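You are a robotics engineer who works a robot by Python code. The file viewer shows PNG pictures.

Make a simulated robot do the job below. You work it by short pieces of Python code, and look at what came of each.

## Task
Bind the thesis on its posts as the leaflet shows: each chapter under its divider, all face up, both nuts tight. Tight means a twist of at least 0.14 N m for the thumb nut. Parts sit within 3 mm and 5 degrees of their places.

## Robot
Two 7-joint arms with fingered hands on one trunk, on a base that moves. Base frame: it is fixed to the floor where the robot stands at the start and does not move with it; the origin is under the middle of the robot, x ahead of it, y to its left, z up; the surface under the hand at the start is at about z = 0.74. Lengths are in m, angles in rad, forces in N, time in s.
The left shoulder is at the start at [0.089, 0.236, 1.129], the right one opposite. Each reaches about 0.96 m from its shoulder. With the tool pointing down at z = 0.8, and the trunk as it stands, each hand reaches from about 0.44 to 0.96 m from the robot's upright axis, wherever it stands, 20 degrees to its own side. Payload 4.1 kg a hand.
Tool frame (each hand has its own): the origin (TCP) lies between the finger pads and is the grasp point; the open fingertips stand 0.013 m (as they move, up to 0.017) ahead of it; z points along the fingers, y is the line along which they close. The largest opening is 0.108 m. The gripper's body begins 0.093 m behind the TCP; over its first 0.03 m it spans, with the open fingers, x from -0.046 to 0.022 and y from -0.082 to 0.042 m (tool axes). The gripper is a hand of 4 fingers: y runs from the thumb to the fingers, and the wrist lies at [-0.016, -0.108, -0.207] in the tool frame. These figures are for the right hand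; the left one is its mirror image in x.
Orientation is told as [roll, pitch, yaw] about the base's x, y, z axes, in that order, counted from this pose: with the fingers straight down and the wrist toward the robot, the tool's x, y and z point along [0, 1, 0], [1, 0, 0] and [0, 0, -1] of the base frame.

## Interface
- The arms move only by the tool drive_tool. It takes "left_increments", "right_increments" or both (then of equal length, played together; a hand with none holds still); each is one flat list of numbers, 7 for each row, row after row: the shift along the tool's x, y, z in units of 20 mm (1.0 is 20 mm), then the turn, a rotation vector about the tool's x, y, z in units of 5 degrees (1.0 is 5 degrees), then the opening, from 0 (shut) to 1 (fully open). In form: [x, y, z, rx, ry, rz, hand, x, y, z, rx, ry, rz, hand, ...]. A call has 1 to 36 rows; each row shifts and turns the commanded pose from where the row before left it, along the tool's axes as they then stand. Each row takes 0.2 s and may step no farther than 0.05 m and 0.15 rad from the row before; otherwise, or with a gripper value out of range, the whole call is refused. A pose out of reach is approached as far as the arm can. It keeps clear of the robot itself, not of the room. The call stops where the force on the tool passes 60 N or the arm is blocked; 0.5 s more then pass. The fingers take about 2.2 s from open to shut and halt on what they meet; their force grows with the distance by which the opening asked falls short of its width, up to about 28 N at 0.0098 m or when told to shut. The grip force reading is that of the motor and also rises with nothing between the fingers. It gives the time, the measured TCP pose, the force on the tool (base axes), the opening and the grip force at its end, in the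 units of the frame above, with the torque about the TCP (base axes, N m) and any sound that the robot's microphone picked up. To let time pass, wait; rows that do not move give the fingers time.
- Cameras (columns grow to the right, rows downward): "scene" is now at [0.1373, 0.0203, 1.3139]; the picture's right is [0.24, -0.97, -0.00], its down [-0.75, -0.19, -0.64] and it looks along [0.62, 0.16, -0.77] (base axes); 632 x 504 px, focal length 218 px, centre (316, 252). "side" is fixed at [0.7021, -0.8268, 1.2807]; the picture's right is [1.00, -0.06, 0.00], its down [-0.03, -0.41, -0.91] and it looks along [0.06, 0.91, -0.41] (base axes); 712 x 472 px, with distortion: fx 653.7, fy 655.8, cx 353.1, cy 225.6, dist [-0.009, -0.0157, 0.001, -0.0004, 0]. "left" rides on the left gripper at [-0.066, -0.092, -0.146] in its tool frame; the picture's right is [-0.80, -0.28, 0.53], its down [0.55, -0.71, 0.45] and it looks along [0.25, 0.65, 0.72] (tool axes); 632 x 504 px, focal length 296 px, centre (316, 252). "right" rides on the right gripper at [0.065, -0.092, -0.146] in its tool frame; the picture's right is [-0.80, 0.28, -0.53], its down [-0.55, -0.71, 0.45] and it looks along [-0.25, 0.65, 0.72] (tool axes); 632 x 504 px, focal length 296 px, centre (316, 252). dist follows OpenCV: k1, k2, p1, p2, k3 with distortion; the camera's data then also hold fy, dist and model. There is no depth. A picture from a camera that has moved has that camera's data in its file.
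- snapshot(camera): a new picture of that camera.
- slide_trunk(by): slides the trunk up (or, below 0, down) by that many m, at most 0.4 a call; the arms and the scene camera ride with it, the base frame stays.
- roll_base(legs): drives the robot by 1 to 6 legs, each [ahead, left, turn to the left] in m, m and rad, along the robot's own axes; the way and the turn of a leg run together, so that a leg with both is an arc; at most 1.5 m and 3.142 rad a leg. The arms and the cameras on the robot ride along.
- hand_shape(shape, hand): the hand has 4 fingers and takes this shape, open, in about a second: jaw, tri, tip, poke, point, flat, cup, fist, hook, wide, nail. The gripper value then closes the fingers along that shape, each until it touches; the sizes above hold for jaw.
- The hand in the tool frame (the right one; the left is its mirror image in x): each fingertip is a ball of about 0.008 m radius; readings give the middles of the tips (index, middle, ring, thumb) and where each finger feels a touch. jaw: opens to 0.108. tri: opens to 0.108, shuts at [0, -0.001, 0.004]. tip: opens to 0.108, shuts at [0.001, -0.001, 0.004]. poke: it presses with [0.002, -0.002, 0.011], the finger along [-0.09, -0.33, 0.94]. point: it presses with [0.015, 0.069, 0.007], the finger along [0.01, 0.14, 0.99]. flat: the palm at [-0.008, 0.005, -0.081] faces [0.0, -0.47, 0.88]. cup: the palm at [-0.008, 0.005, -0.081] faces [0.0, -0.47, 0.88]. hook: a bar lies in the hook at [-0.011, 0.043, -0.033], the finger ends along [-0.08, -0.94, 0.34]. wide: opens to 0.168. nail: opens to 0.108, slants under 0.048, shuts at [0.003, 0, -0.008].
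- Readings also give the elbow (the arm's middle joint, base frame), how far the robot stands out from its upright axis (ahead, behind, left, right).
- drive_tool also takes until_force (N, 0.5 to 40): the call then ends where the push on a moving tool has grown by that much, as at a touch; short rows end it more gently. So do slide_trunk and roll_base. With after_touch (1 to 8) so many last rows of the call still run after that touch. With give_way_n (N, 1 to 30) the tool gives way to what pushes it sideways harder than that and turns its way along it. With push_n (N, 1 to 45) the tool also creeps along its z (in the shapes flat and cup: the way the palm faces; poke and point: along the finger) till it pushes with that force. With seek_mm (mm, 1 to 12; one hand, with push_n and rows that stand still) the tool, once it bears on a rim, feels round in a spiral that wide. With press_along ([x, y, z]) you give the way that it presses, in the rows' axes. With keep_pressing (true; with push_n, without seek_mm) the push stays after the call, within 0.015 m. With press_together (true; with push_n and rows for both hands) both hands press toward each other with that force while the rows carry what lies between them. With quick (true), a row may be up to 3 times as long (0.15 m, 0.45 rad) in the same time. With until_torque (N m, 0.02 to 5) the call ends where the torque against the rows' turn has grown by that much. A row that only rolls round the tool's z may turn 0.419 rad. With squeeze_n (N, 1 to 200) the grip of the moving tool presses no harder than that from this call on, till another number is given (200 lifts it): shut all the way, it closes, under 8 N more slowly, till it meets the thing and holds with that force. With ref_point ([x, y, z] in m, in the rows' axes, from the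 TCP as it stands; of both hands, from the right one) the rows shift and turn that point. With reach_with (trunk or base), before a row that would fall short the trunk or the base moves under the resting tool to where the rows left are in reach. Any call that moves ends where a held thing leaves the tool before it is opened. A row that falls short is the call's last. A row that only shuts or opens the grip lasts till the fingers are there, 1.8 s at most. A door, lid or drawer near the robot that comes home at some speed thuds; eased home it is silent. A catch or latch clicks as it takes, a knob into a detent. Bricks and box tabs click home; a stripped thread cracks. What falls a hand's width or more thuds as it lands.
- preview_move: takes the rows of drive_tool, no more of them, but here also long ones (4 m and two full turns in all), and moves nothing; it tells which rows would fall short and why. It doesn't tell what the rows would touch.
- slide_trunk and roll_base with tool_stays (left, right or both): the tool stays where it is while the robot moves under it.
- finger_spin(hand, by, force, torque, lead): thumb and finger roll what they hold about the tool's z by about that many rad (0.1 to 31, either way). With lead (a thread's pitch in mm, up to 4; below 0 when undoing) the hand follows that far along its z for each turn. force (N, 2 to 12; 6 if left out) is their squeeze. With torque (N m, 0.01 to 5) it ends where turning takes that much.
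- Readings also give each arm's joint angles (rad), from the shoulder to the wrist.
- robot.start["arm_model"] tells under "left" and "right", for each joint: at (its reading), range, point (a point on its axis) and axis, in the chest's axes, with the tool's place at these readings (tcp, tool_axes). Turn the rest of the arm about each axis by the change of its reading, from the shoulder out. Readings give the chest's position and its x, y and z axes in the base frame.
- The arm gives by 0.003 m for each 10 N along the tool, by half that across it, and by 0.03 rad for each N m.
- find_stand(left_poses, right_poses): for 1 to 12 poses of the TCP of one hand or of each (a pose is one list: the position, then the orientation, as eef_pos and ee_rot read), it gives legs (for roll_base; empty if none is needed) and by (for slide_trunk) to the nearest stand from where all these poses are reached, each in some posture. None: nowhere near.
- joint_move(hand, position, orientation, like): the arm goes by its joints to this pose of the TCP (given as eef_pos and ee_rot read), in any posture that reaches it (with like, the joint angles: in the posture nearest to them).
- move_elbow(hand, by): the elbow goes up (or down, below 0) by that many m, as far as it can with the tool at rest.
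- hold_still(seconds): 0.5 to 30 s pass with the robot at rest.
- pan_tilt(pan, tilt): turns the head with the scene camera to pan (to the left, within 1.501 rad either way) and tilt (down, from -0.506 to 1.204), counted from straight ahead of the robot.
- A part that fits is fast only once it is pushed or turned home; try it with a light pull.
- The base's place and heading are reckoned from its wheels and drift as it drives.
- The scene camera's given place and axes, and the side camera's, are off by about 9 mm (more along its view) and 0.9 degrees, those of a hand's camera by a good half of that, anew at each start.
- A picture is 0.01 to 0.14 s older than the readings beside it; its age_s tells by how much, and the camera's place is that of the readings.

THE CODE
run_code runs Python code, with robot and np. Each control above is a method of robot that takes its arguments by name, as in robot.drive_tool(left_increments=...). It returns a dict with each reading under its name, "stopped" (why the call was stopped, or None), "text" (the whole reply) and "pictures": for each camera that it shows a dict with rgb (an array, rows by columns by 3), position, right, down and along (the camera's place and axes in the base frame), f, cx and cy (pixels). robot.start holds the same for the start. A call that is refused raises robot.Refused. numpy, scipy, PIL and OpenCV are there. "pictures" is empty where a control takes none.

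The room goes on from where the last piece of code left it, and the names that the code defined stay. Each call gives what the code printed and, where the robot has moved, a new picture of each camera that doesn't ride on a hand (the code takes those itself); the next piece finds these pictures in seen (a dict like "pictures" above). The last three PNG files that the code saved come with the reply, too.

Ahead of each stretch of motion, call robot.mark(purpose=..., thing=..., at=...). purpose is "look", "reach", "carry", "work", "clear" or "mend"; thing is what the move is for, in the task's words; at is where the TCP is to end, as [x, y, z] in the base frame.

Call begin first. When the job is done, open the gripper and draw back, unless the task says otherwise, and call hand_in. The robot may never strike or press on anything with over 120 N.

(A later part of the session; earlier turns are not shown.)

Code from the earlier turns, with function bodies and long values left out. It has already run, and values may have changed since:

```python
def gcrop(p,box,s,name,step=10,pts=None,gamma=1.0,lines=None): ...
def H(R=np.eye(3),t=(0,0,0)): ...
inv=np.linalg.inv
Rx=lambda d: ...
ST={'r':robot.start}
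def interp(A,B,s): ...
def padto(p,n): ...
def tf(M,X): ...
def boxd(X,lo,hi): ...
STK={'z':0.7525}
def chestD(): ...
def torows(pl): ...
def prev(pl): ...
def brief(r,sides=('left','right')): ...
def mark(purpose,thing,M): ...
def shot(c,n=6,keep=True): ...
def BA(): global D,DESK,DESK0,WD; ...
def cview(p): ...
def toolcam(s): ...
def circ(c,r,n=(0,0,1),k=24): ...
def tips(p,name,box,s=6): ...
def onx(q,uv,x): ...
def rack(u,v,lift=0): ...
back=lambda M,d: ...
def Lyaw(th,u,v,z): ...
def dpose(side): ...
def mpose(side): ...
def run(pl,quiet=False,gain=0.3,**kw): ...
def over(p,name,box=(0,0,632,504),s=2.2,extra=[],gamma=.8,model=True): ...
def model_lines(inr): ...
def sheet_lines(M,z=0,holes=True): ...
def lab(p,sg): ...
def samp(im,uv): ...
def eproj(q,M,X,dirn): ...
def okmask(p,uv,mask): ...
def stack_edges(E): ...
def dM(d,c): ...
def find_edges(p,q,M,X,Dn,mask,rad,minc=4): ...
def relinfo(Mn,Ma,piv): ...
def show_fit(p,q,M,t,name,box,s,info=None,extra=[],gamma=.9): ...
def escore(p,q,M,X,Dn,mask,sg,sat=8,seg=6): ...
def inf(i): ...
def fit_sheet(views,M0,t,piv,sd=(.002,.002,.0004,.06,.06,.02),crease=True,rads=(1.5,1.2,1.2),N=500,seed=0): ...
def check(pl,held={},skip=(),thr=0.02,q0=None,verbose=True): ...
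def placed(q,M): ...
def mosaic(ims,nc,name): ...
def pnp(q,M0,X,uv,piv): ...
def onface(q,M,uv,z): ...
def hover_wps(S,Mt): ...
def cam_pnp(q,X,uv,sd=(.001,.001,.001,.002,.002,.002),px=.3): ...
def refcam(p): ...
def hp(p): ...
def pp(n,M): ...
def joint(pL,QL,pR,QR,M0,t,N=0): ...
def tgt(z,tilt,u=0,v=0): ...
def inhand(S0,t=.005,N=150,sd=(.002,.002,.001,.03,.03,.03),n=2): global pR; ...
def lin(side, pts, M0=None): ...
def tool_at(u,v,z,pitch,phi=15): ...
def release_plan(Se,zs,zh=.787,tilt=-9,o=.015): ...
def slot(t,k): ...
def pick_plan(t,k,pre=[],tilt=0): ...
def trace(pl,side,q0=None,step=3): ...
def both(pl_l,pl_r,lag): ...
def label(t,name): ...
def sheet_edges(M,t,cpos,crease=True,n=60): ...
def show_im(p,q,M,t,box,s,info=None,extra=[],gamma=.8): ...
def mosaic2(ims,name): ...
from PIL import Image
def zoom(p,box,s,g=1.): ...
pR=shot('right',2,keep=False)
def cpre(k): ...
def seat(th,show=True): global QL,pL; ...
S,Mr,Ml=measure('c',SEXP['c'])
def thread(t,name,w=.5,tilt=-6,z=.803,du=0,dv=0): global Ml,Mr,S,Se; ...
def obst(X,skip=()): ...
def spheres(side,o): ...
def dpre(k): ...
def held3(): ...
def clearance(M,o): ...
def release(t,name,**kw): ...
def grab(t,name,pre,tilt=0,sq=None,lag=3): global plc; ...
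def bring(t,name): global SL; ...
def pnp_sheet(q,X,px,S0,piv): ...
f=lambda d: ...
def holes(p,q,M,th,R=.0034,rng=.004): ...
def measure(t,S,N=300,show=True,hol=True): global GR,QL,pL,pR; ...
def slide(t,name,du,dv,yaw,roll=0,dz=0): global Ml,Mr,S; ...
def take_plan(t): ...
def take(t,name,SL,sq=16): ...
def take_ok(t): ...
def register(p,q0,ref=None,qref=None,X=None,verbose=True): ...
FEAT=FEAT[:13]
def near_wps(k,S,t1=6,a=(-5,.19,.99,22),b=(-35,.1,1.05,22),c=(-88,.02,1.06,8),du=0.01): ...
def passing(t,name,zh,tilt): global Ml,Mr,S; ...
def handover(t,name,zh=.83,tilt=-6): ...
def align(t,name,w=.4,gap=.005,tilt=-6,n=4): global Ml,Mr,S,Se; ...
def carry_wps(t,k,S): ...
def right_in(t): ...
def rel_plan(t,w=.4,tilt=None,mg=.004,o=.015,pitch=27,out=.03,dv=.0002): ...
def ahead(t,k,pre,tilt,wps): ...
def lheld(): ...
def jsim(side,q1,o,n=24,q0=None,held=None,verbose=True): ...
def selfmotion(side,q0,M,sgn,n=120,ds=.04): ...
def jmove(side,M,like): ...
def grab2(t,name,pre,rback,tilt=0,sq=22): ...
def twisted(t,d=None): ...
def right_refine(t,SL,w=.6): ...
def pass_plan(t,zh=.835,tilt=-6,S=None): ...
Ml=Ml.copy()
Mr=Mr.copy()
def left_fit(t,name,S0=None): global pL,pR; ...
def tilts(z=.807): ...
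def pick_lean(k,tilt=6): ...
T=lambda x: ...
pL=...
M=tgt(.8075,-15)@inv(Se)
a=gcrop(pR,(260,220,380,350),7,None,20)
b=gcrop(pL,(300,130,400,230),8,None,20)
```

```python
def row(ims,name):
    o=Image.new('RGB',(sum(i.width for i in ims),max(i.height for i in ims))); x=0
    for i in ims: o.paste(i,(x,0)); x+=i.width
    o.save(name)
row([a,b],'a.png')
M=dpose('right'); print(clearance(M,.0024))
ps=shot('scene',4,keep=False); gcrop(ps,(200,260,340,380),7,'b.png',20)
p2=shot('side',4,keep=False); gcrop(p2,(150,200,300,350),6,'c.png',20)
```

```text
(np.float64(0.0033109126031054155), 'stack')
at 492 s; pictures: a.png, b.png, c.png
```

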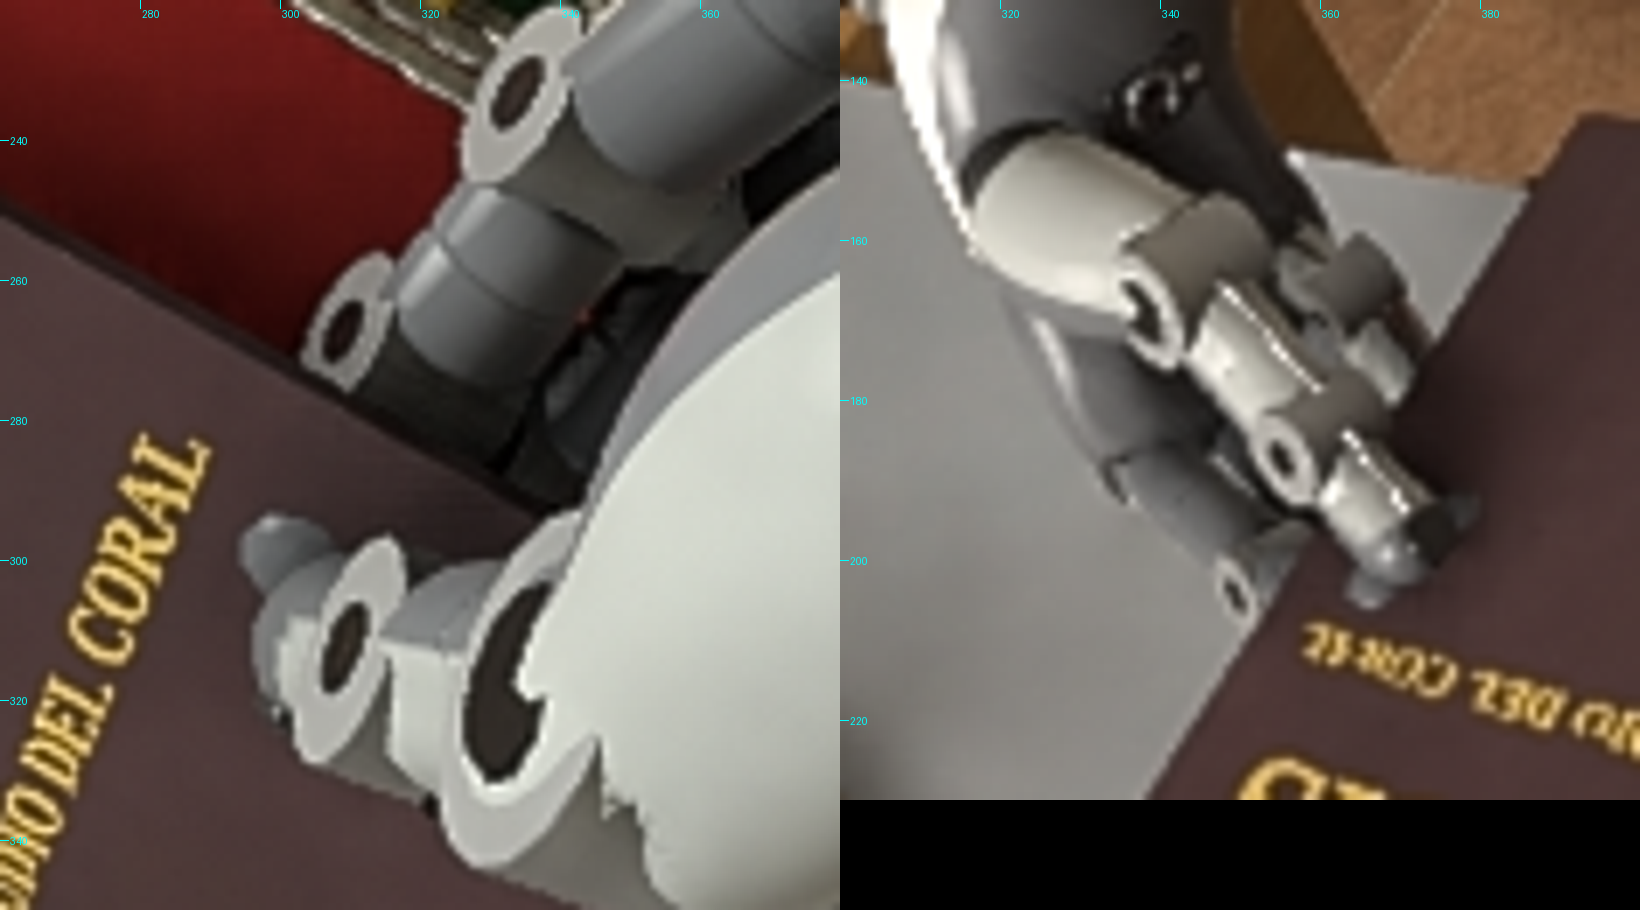

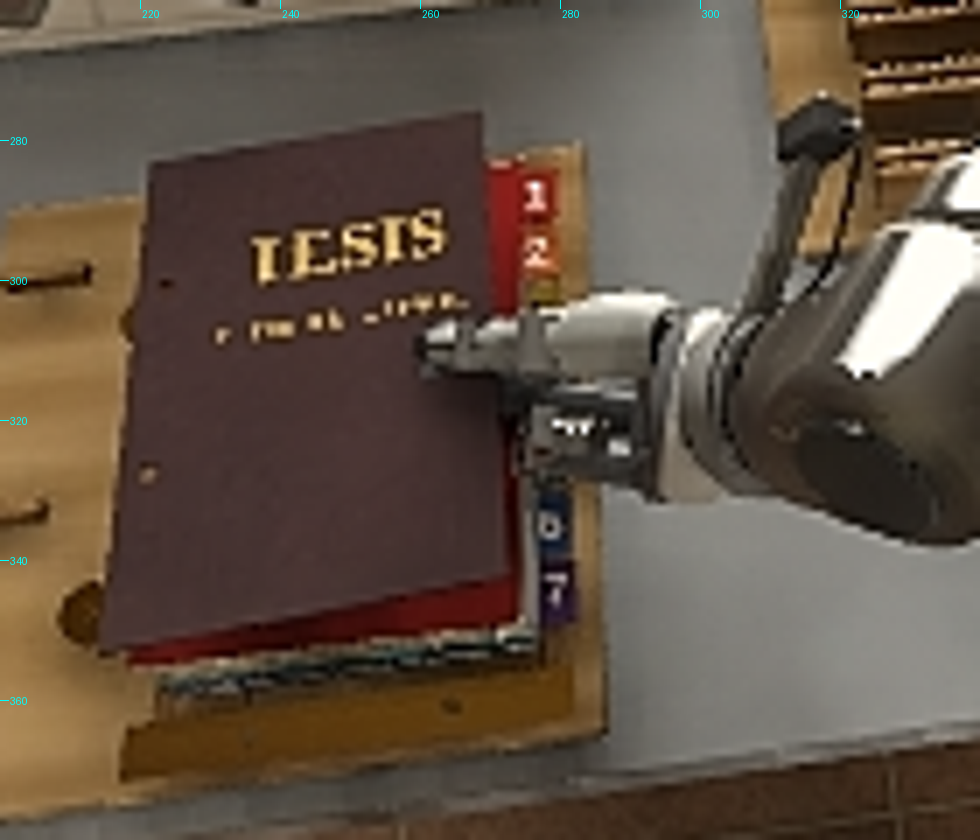

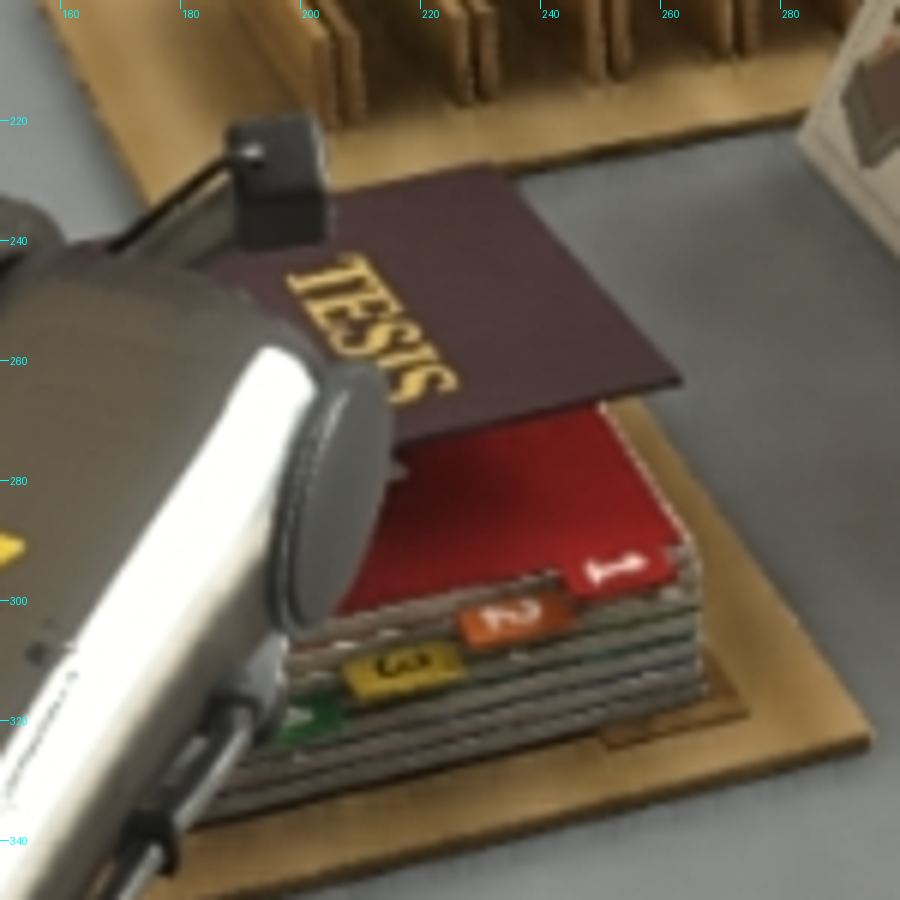

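```python
Me=interp(Ml,Mr,.3); Se=inv(dpose('right'))@Me
print(tilts(.8075))
A=tgt(.834,-6)@inv(Se); B=tgt(.827,-10)@inv(Se)
print(A[:3,3],B[:3,3],clearance(A,.003),clearance(B,.003),clearance(tgt(.8075,-9)@inv(Se),.003))
pl={'right':lin('right',[(A,0,3),(B,0,3)])}
prev(pl)
mark('mend','front cover, back over the posts',B); run(pl,gain=0); S,Mr,Ml=measure('c',S)
```

```text
{-9: (-0.2, -2.4), -10: (2.0, -0.1), -11: (4.3, 2.2), -12: (6.6, 4.4), -13: (8.9, 6.6), -14: (11.3, 8.9), -15: (13.6, 11.2)}
[-0.0123 -0.116   0.8473] [-0.0123 -0.1148  0.8484] (np.float64(0.01859155898729161), 'stack') (np.float64(0.0215198179129868), 'stack') (np.float64(0.0003809592062673662), 'stack')
 preview: ['every row is in reach']
   right at [-0.0108 -0.1152  0.8475] err mm [ 1.5 -0.4 -0.9] deg [0.12 0.07 0.01] F [-0.8 -0.2  0.1] open 0.0 grip 15.8 q [ 0.55  0.2  -1.04  1.95 -2.57  1.28 -0.38]
 t 494.2 stopped: None ['right_touch: [[0.009, 0.0041, 0.0022], [-0.0047, -0.0001, 0.0081], -, [0.0014, -0.0007, 0.0012]]']
 in hand pivot shift mm [-0.4 -0.3 -0.7] rot deg [14.72  9.6   1.41] {'n': 253, 'inl': 249, 'rms': 0.26, 'score': 0.736}
 reg 12 [ 0.8 -0.7 -0.3  0.3  1.  -0.9] 0.12
 right holes mid mm [  2.28  -0.92 835.54] rot deg [-5.68 -1.17 -1.46]
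 left holes mid mm [  4.06  -1.02 834.58] rot deg [-5.2  -1.2  -1.52]
  {'n': 216, 'inl': 212, 'rms': 0.23, 'score': 0.692}
 holes near [-34.78   0.91 834.14] far [ 45.02  -1.13 835.89] mid [  5.12  -0.11 835.01] yaw -1.46
at 494 s; pictures: scene, side, a.png
```

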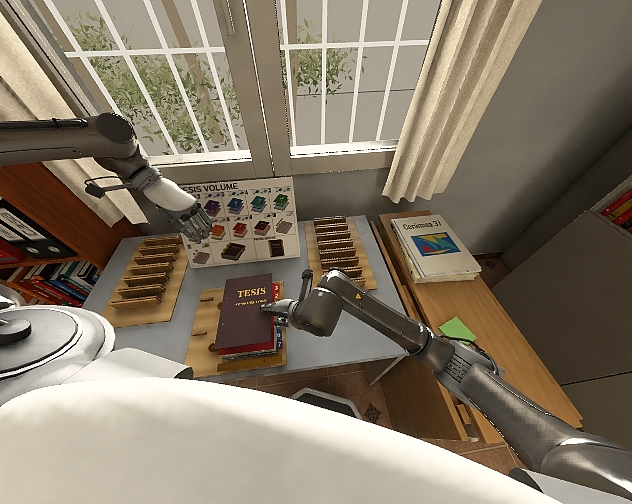

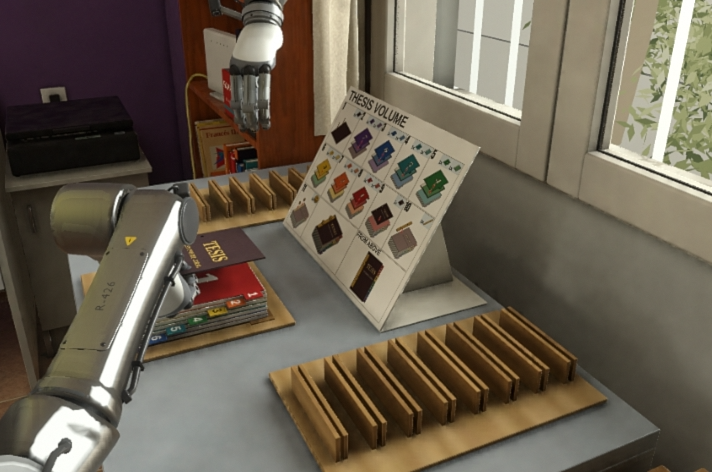

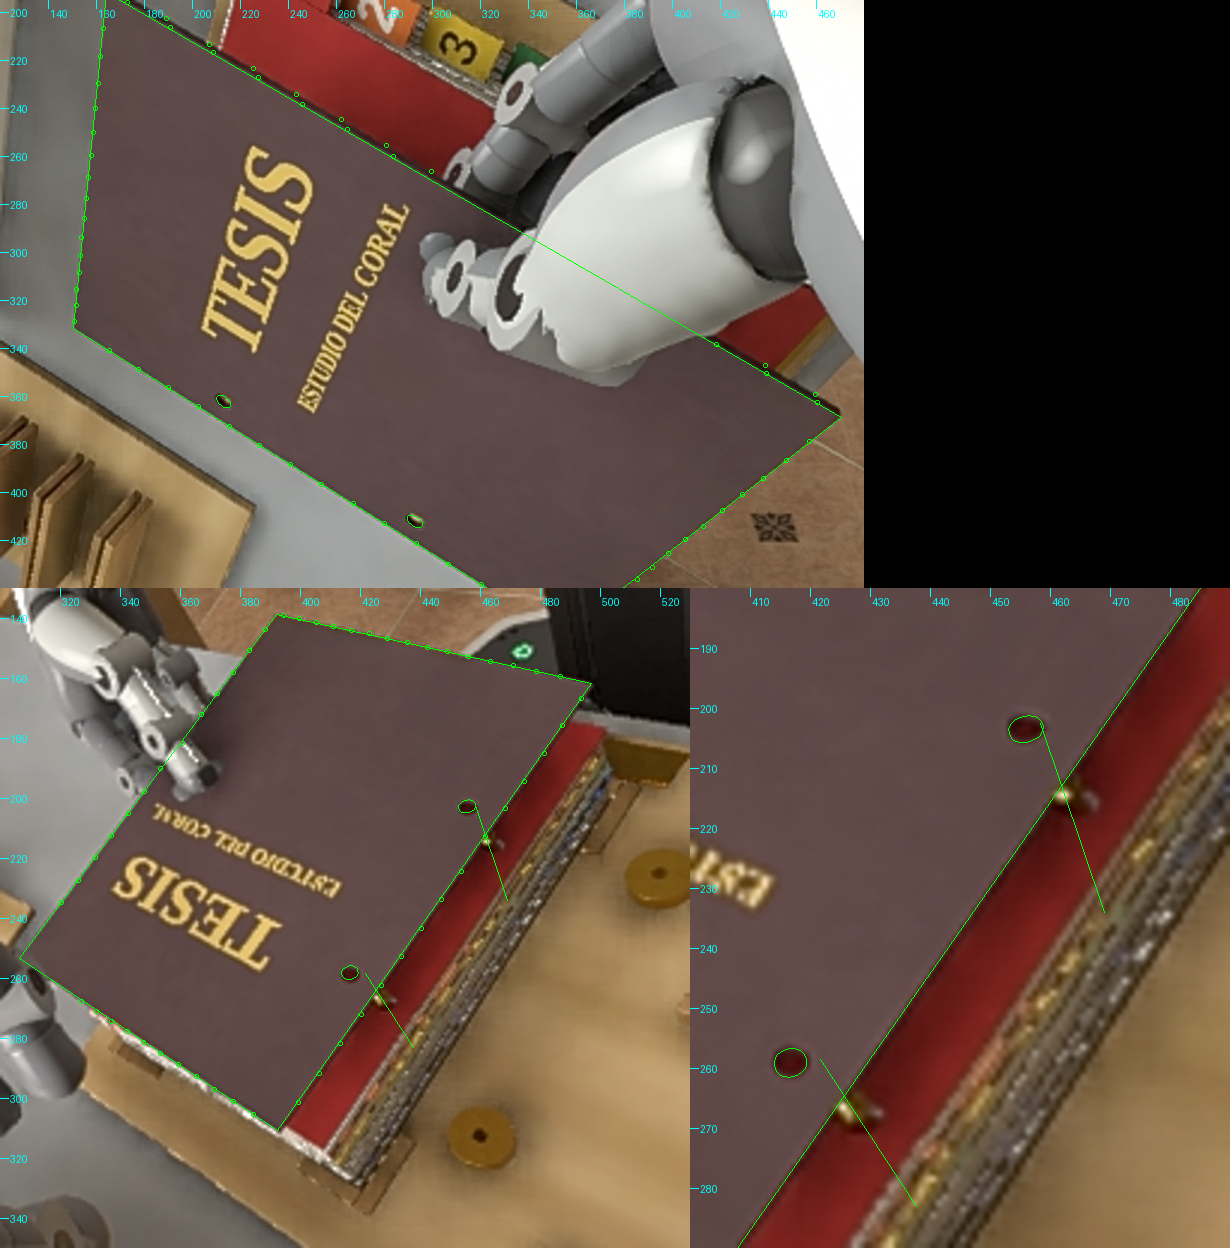

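```python
print(ST['r']['right_fingertips'])
Me=interp(Ml,Mr,.3); Se=inv(dpose('right'))@Me
print(tilts(.8075))
A=tgt(.829,-9)@inv(Se); B=tgt(.8225,-11)@inv(Se)
print(A[:3,3],B[:3,3],clearance(A,.003),clearance(B,.003),clearance(tgt(.8075,-11)@inv(Se),.003))
pl={'right':lin('right',[(A,0,3),(B,0,2)])}
prev(pl)
mark('carry','front cover onto the posts',B); run(pl,gain=0,squeeze_n=13); S,Mr,Ml=measure('c',S);print(ST['r']['right_fingertips'])
```

```text
[[0.0078, 0.0062, 0.0029], [-0.0078, 0.0028, 0.0041], [-0.0266, -0.0043, -0.0703], [0.0015, -0.0026, 0.0008]]
{-9: (3.1, 0.4), -10: (5.4, 2.8), -11: (7.7, 5.1), -12: (10.0, 7.4), -13: (12.4, 9.8), -14: (14.7, 11.7), -15: (17.1, 13.7)}
[-0.0134 -0.1138  0.8495] [-0.0134 -0.113   0.847 ] (np.float64(0.02457115890422288), 'stack') (np.float64(0.022987196693262525), 'stack') (np.float64(0.008280842804634656), 'stack')
 preview: ['every row is in reach']
   right at [-0.013  -0.1131  0.8449] err mm [ 0.4 -0.  -2.1] deg [ 0.24  0.07 -0.04] F [0.4 0.  0. ] open 0.0009 grip 13.1 q [ 0.65  0.18 -1.09  1.94 -2.54  1.36 -0.32]
 t 495.7 stopped: None ['right_touch: [[0.0095, 0.0046, 0.0017], [-0.0085, 0.0004, 0.0036], -, [0.001, -0.0007, 0.0024]]']
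 in hand pivot shift mm [-0.6 -0.1 -0.2] rot deg [10.55  9.99  2.37] {'n': 253, 'inl': 231, 'rms': 0.3, 'score': 0.749}
 reg 9 [ 0.9 -0.6 -0.1  0.4  1.2 -0.9] 0.08
 right holes mid mm [ -3.23  -1.63 815.23] rot deg [-15.29   0.61   0.54]
 left holes mid mm [ -0.85  -0.46 815.21] rot deg [-14.94   0.97   0.28]
  {'n': 224, 'inl': 218, 'rms': 0.25, 'score': 0.712}
 holes near [-41.1   -0.52 815.59] far [ 38.46  -0.4  814.51] mid [ -1.32  -0.46 815.05] yaw 0.09
[[0.0078, 0.0062, 0.0029], [-0.0095, 0.0035, 0.0025], [-0.0266, -0.0043, -0.0703], [0.0015, -0.0026, 0.0008]]
at 496 s; pictures: scene, side, a.png
```

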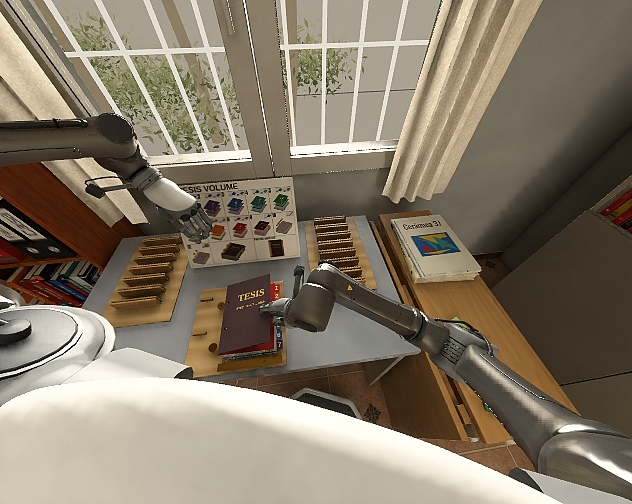

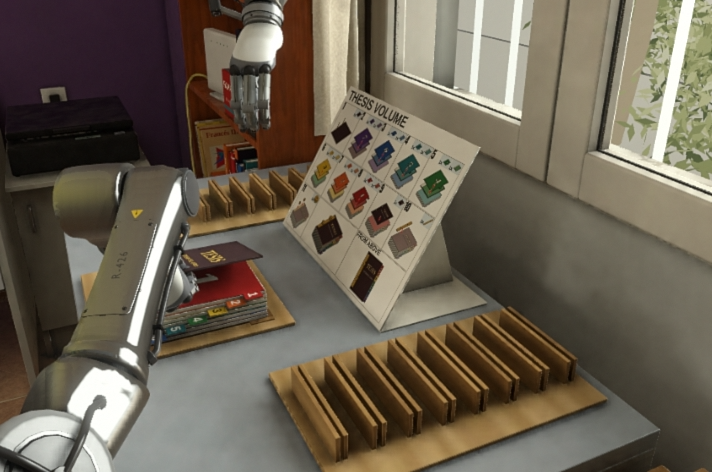

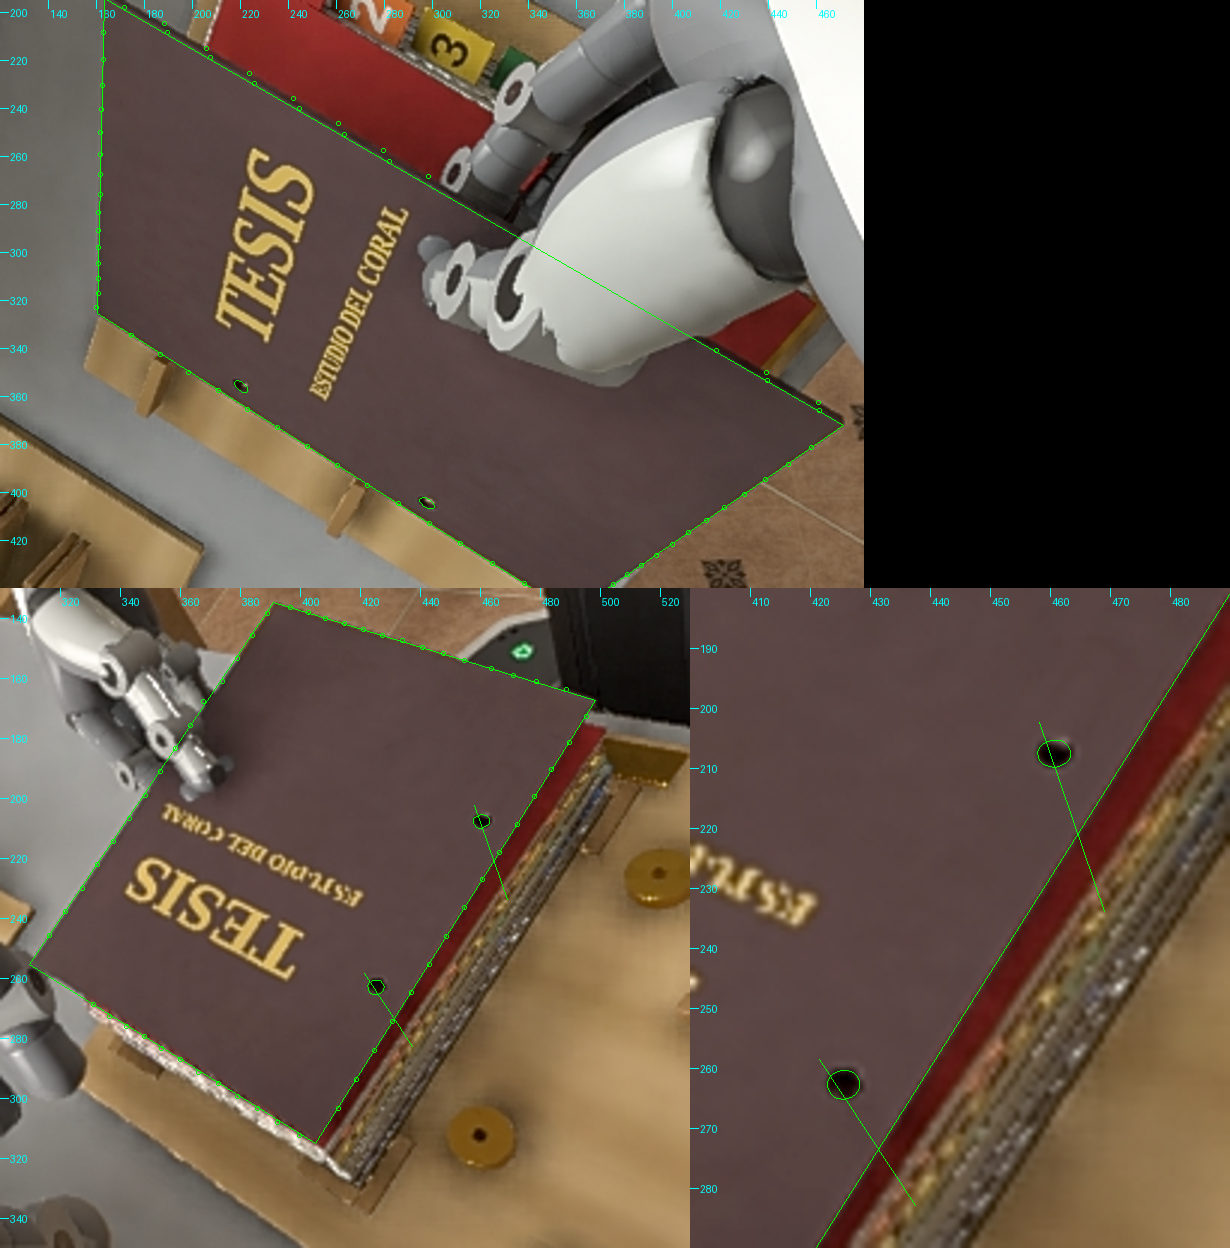

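```python
Me=interp(Ml,Mr,.2); Se=inv(dpose('right'))@Me
print(tilts(.8075), Me[:3,3])
W=[tgt(.8158,-14,.0003,.0002)@inv(Se),tgt(.811,-13.5,.0002,.0001)@inv(Se),tgt(.8065,-13.5,.0002,.0001)@inv(Se)]
print([clearance(w,.003) for w in W])
pl={'right':lin('right',[(W[0],0,2),(W[1],0,3),(W[2],0,2)])}
mark('carry','front cover onto the posts',W[2]); run(pl,gain=0); S,Mr,Ml=measure('c',S);print(ST['r']['right_fingertips'])
```

```text
{-9: (0.2, -2.1), -10: (2.4, 0.2), -11: (4.7, 2.6), -12: (7.0, 4.7), -13: (9.3, 7.0), -14: (11.7, 9.3), -15: (14.0, 11.6)} [-0.0017 -0.0007  0.8151]
[(np.float64(0.020455515901464168), 'stack'), (np.float64(0.014531035084215752), 'stack'), (np.float64(0.01011689203025355), 'stack')]
   right at [-0.0118 -0.1143  0.8334] err mm [ 0.7 -1.3 -1.5] deg [-0.3   0.08 -0.18] F [-1.2  0.3 -0.1] open 0.0006 grip 13.3 q [ 0.63  0.2  -1.1   1.92 -2.57  1.3  -0.33]
 t 497.6 stopped: None ['right_touch: [[0.0089, 0.0034, 0.0018], [-0.0071, -0.0006, 0.0066], -, [0.0007, -0.001, 0.0023]]']
 in hand pivot shift mm [-0.3 -0.1  0.4] rot deg [10.2  10.17  2.84] {'n': 254, 'inl': 242, 'rms': 0.3, 'score': 0.746}
 reg 9 [ 1.  -0.7 -0.2  0.1  1.4 -1. ] 0.14
 right holes mid mm [ -2.02  -0.81 805.86] rot deg [-14.27   0.16   0.47]
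 left holes mid mm [  0.22  -0.15 804.07] rot deg [-14.02   0.07   0.39]
  {'n': 228, 'inl': 206, 'rms': 0.31, 'score': 0.664}
[[0.0085, 0.0065, 0.0017], [-0.0083, 0.0025, 0.004], [-0.0266, -0.0043, -0.0703], [0.002, -0.0039, 0.0015]]
at 498 s; pictures: scene, side, a.png
```

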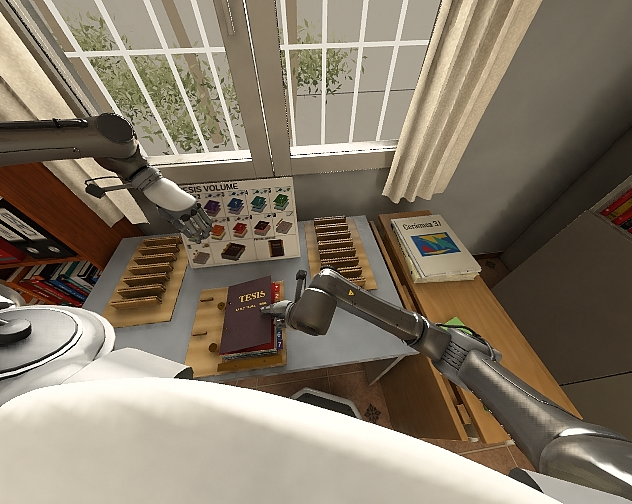

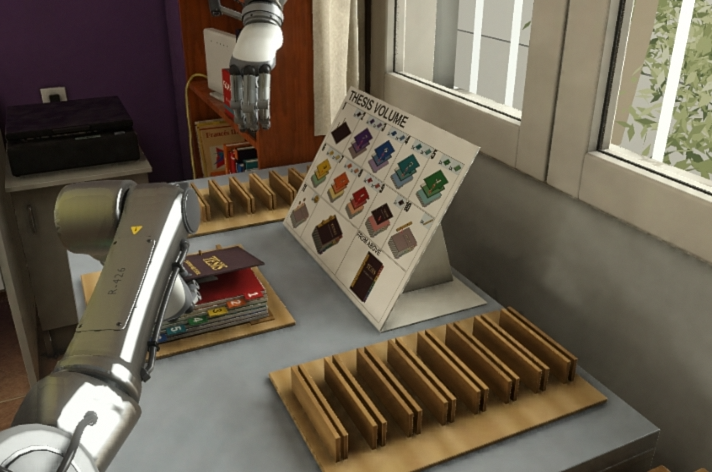

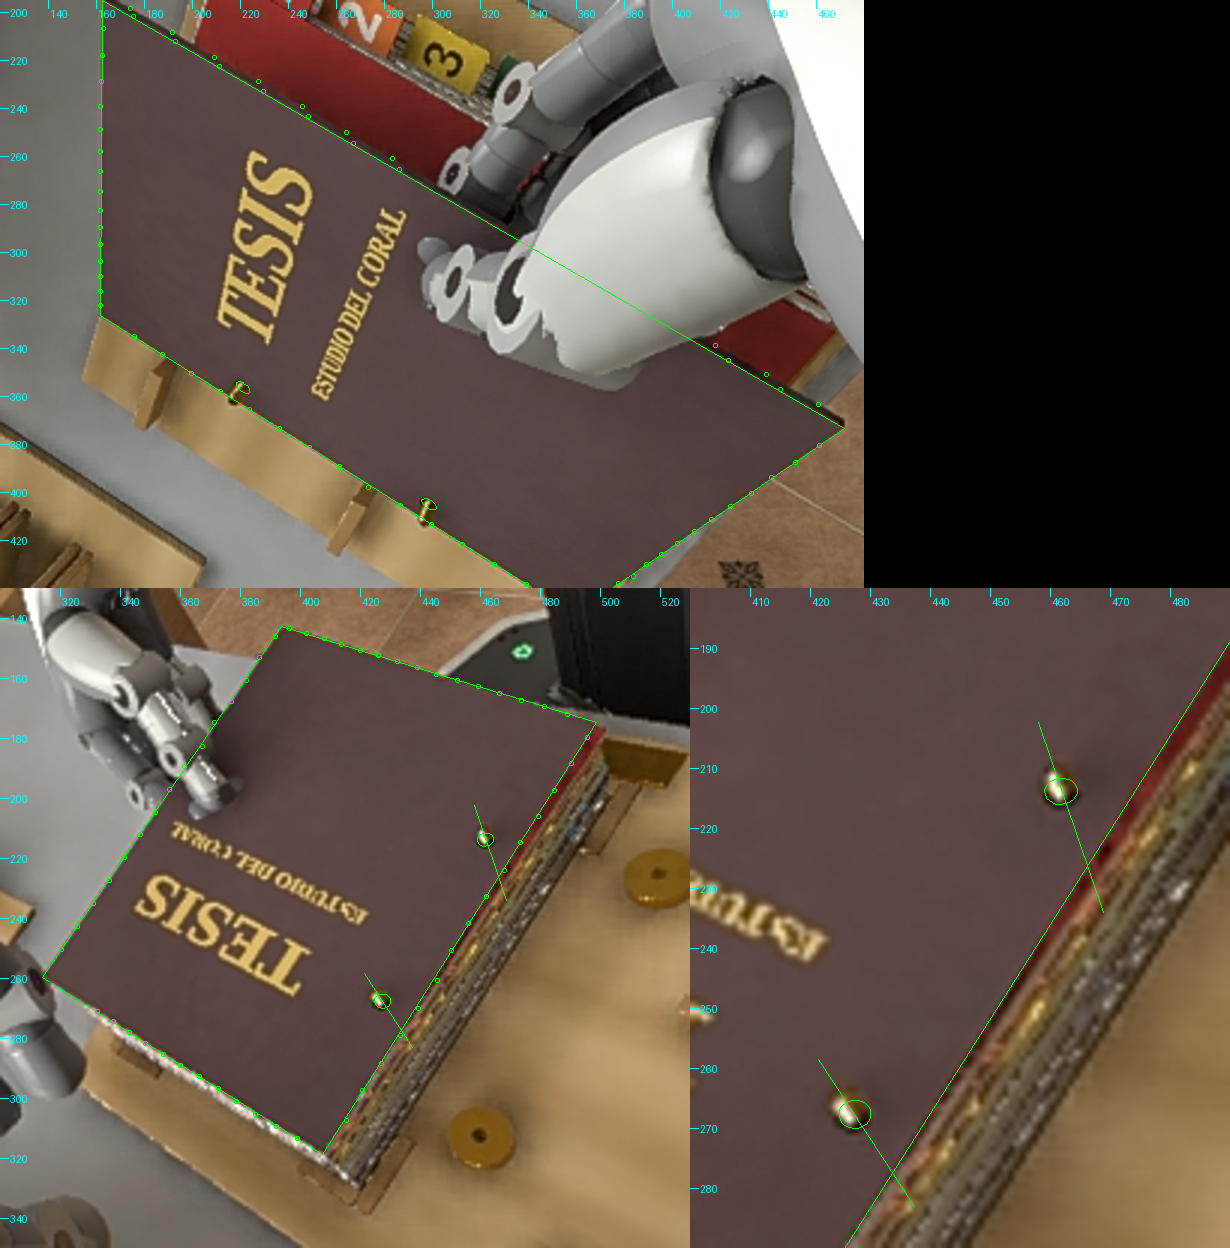

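```python
A=dpose('right'); print(A[:3,2],clearance(A,.003),clearance(A,.014),clearance(A,.018))
A2=H(t=(0,0,.0015))@A
mark('clear','front cover',A2); run({'right':[(A2,.016),(A2,.016)]},gain=0); print(ST['r']['right_fingertips'],ST['r'].get('right_touch'))
pR=shot('right',3,keep=False); pL=shot('left',3,keep=False)
row([gcrop(pR,(120,195,480,440),2.4,None,20),gcrop(pL,(300,130,530,350),3,None,20)],'a.png')
```

```text
[ 0.3082  0.886  -0.3465] (np.float64(0.01011689203025354), 'stack') (np.float64(0.007563986548906795), 'stack') (np.float64(0.0064832699799492), 'stack')
   right at [-0.0115 -0.1138  0.8343] err mm [ 1.  -0.7 -2.1] deg [-0.18  0.1  -0.11] F [-0.6  0.2 -0.7] open 0.0063 grip 0.0 q [ 0.63  0.2  -1.1   1.92 -2.57  1.3  -0.33]
 t 498.5 stopped: None []
[[0.0085, 0.01, 0.0022], [-0.0087, 0.0057, 0.0037], [-0.0266, -0.0043, -0.0703], [0.0011, -0.008, 0.002]] None
at 499 s; pictures: scene, side, a.png
```

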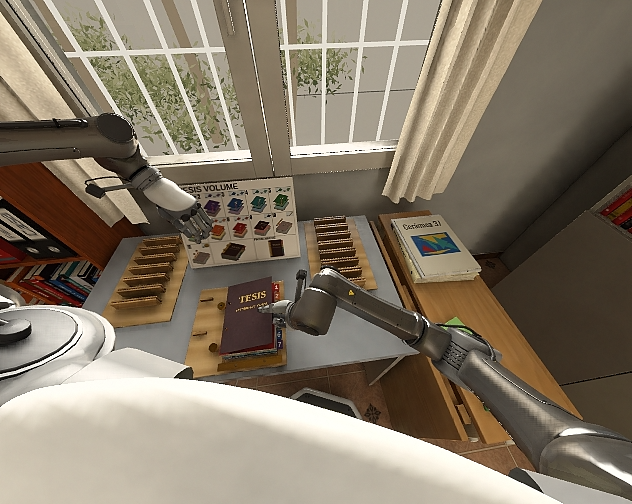

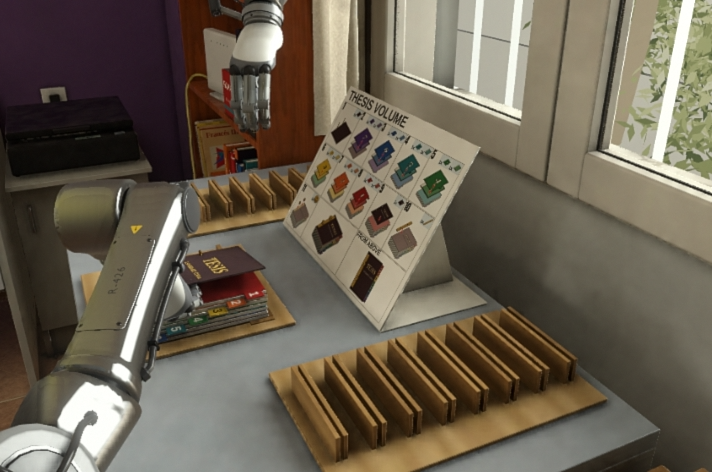

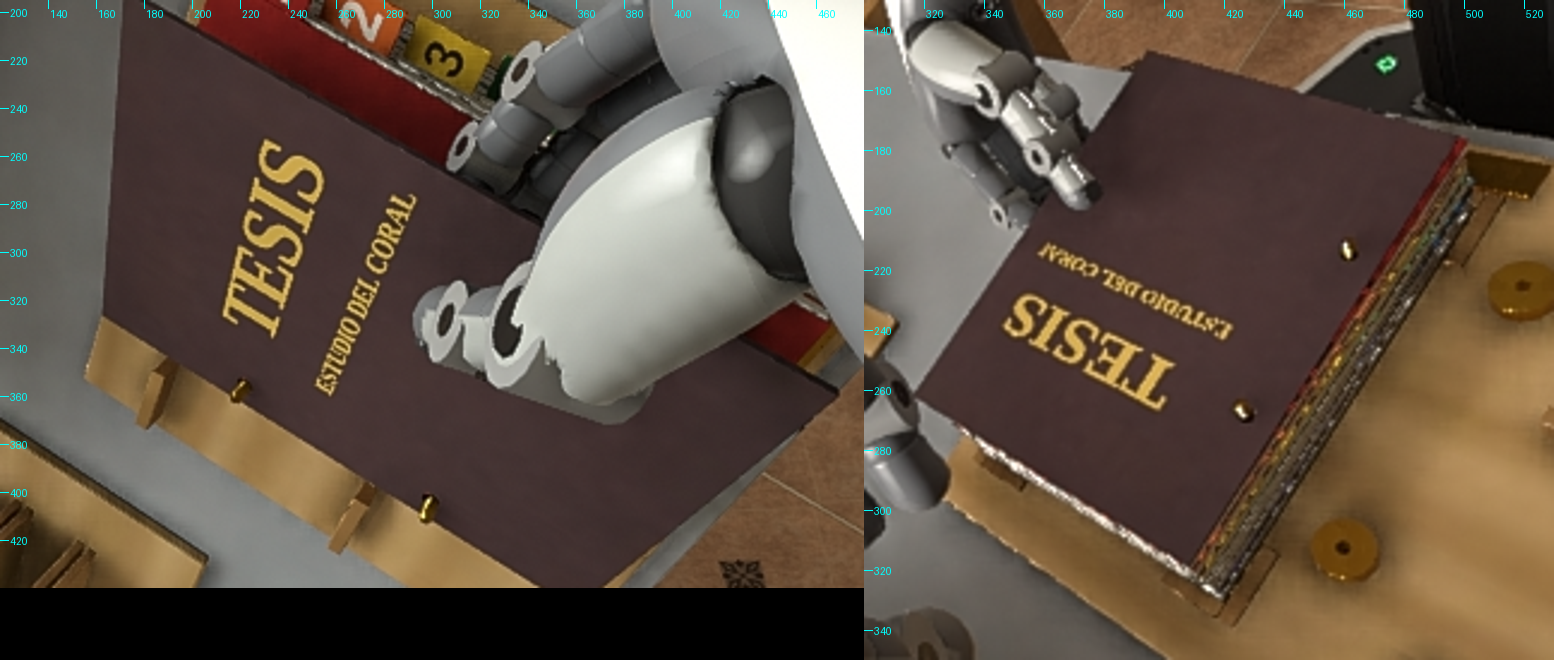

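```python
zs=STK['z']; o=.016; A=dpose('right'); u,v=A[:2,3]
B=H(t=(u,v-.001,zs+.031))@H(Rx(-12)@A[:3,:3])
while clearance(B,o)[0]<.008: B[2,3]+=.0005
m=interp(A,B,.55); m[2,3]=A[2,3]*.62+B[2,3]*.38
C=H(t=(0,-.03,.002))@B; E=H(t=(-.012,-.06,.04))@B; E[2,3]=B[2,3]+.02
rp=lin('right',[(m,o,2),(B,o,2),(C,o,3),(interp(C,E,.55),.022,1),(E,.022,1)])
print(B[:3,3],[round(clearance(M,oo)[0]*1000) for M,oo in rp]); 
if 'every row is in reach' in prev({'right':rp}):
    mark('clear','front cover',E); run({'right':rp}); STK['z']+=.003; STK['n']+=1; seat(.003); print(STK)
```

```text
[-0.0125 -0.114   0.8341] [9, 9, 9, 8, 9, 10, 14, 32, 47]
 preview: ['every row is in reach']
   right at [-0.0235 -0.1741  0.8542] err mm [ 0.9 -0.   0.1] deg [ 0.16 -0.25 -0.36] F [-0.6  0.  -0.2] open 0.0232 grip 0.1 q [ 0.83  0.3  -1.18  2.06 -2.49  1.49 -0.17]
 t 501.0 stopped: None []
 reg 9 [ 1.2 -0.4 -0.2  0.4  1.5 -0.9] 0.17
 seat holes mid mm [  0.09   1.26 800.47] rot deg [ 0.17 -0.11 -0.4 ]
  {'n': 240, 'inl': 236, 'rms': 0.18, 'score': 0.732}
{'z': 0.8026000000000001, 'n': 15}
at 501 s; pictures: scene, side, a.png
```

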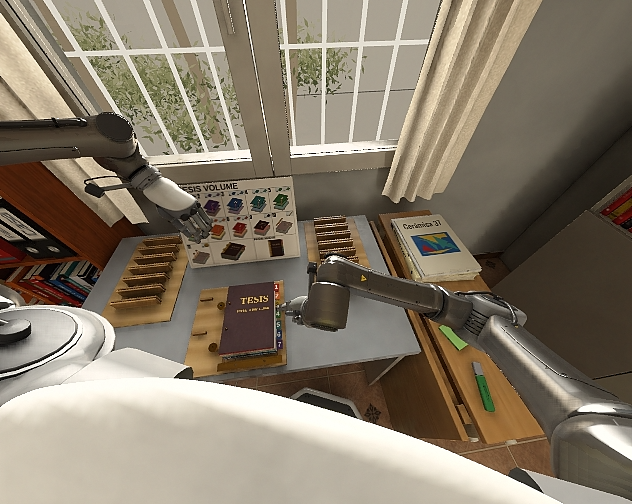

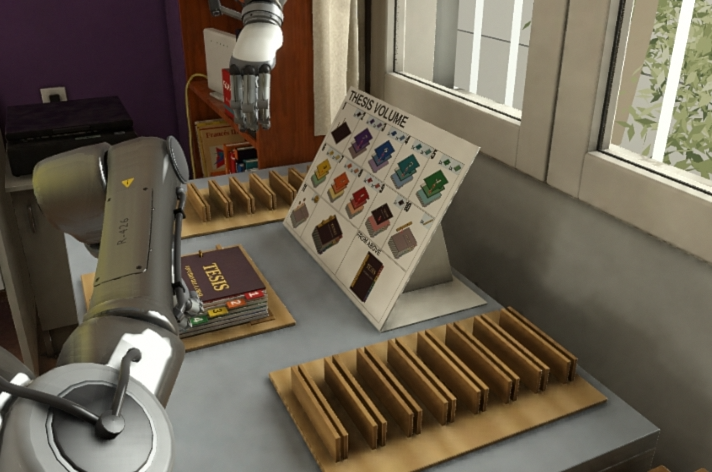

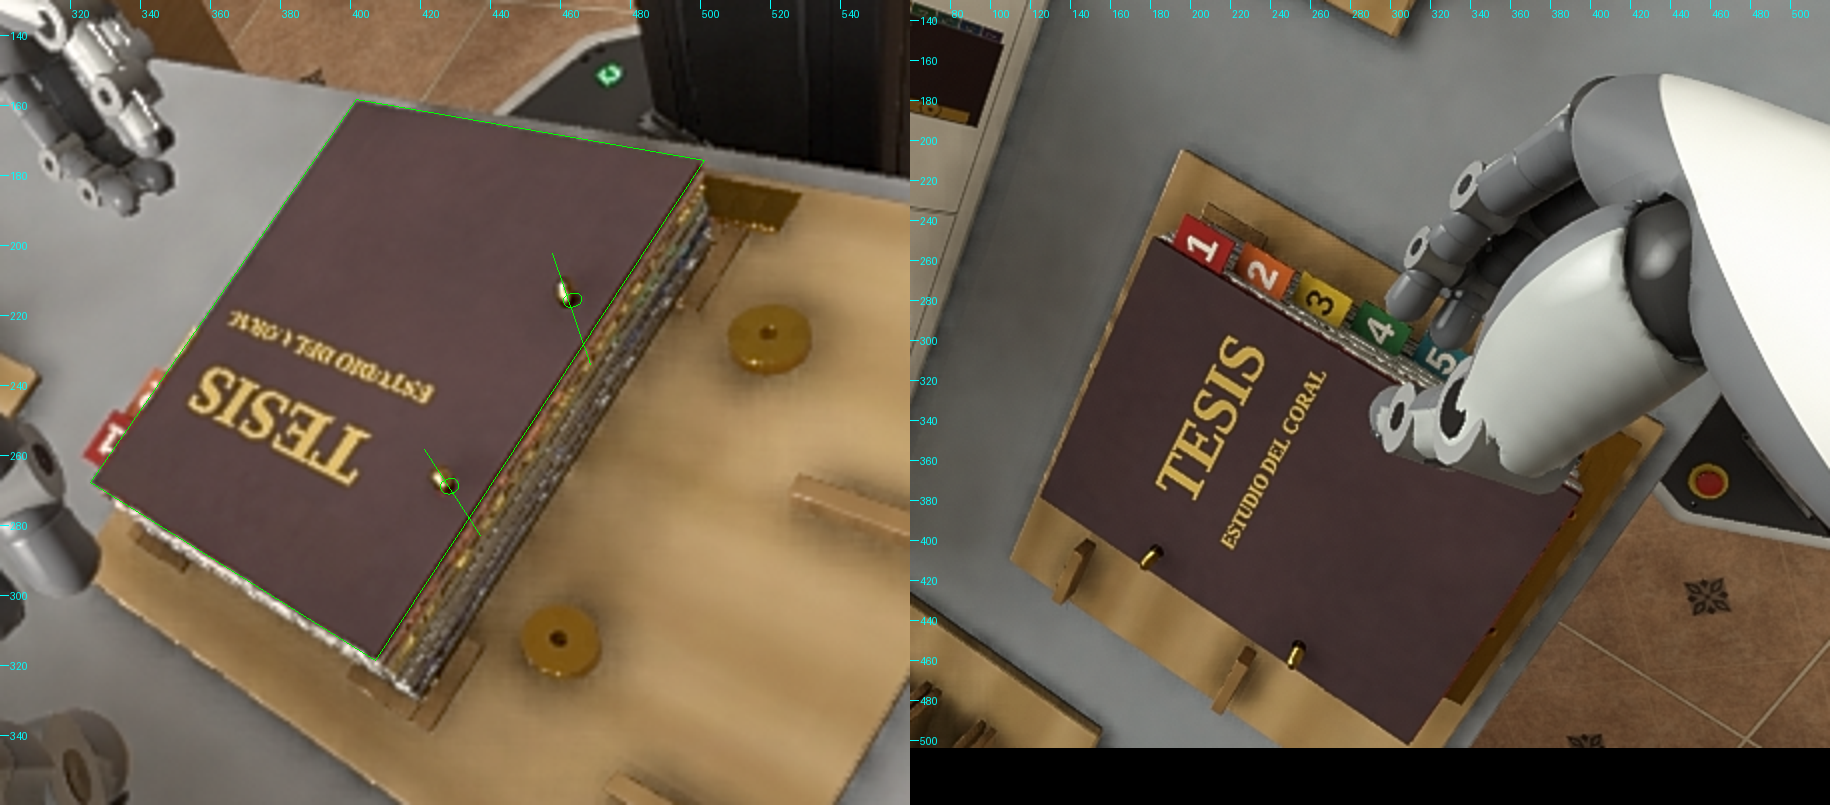

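```python
ps=shot('scene',8,keep=False); pL=shot('left',8,keep=False); pR=shot('right',8,keep=False); p2=shot('side',8,keep=False)
V15={'scene':ps,'left':pL,'right':pR,'side':p2}
gcrop(ps,(175,270,305,385),9,'a.png',20)
Image.fromarray(np.uint8(np.clip(pL['rgb'],0,255))).resize((1264,1008),Image.BICUBIC).save('b.png')
gcrop(p2,(280,80,490,340),4.5,'c.png',20)
print(FEAT)
```

```text
[[ 0.1389  0.1273  0.7472]
 [ 0.0623  0.0439  0.7614]
 [-0.0687  0.0488  0.7615]
 [-0.1336  0.0303  0.7505]
 [-0.1145  0.0306  0.753 ]
 [ 0.0973  0.0775  0.755 ]
 [ 0.0911  0.0788  0.755 ]
 [ 0.0982  0.1181  0.755 ]
 [ 0.0913  0.1177  0.755 ]
 [-0.0182  0.0782  0.755 ]
 [-0.0255  0.0787  0.755 ]
 [-0.0171  0.1181  0.755 ]
 [-0.0246  0.1177  0.755 ]]
at 501 s; pictures: a.png, b.png, c.png
```

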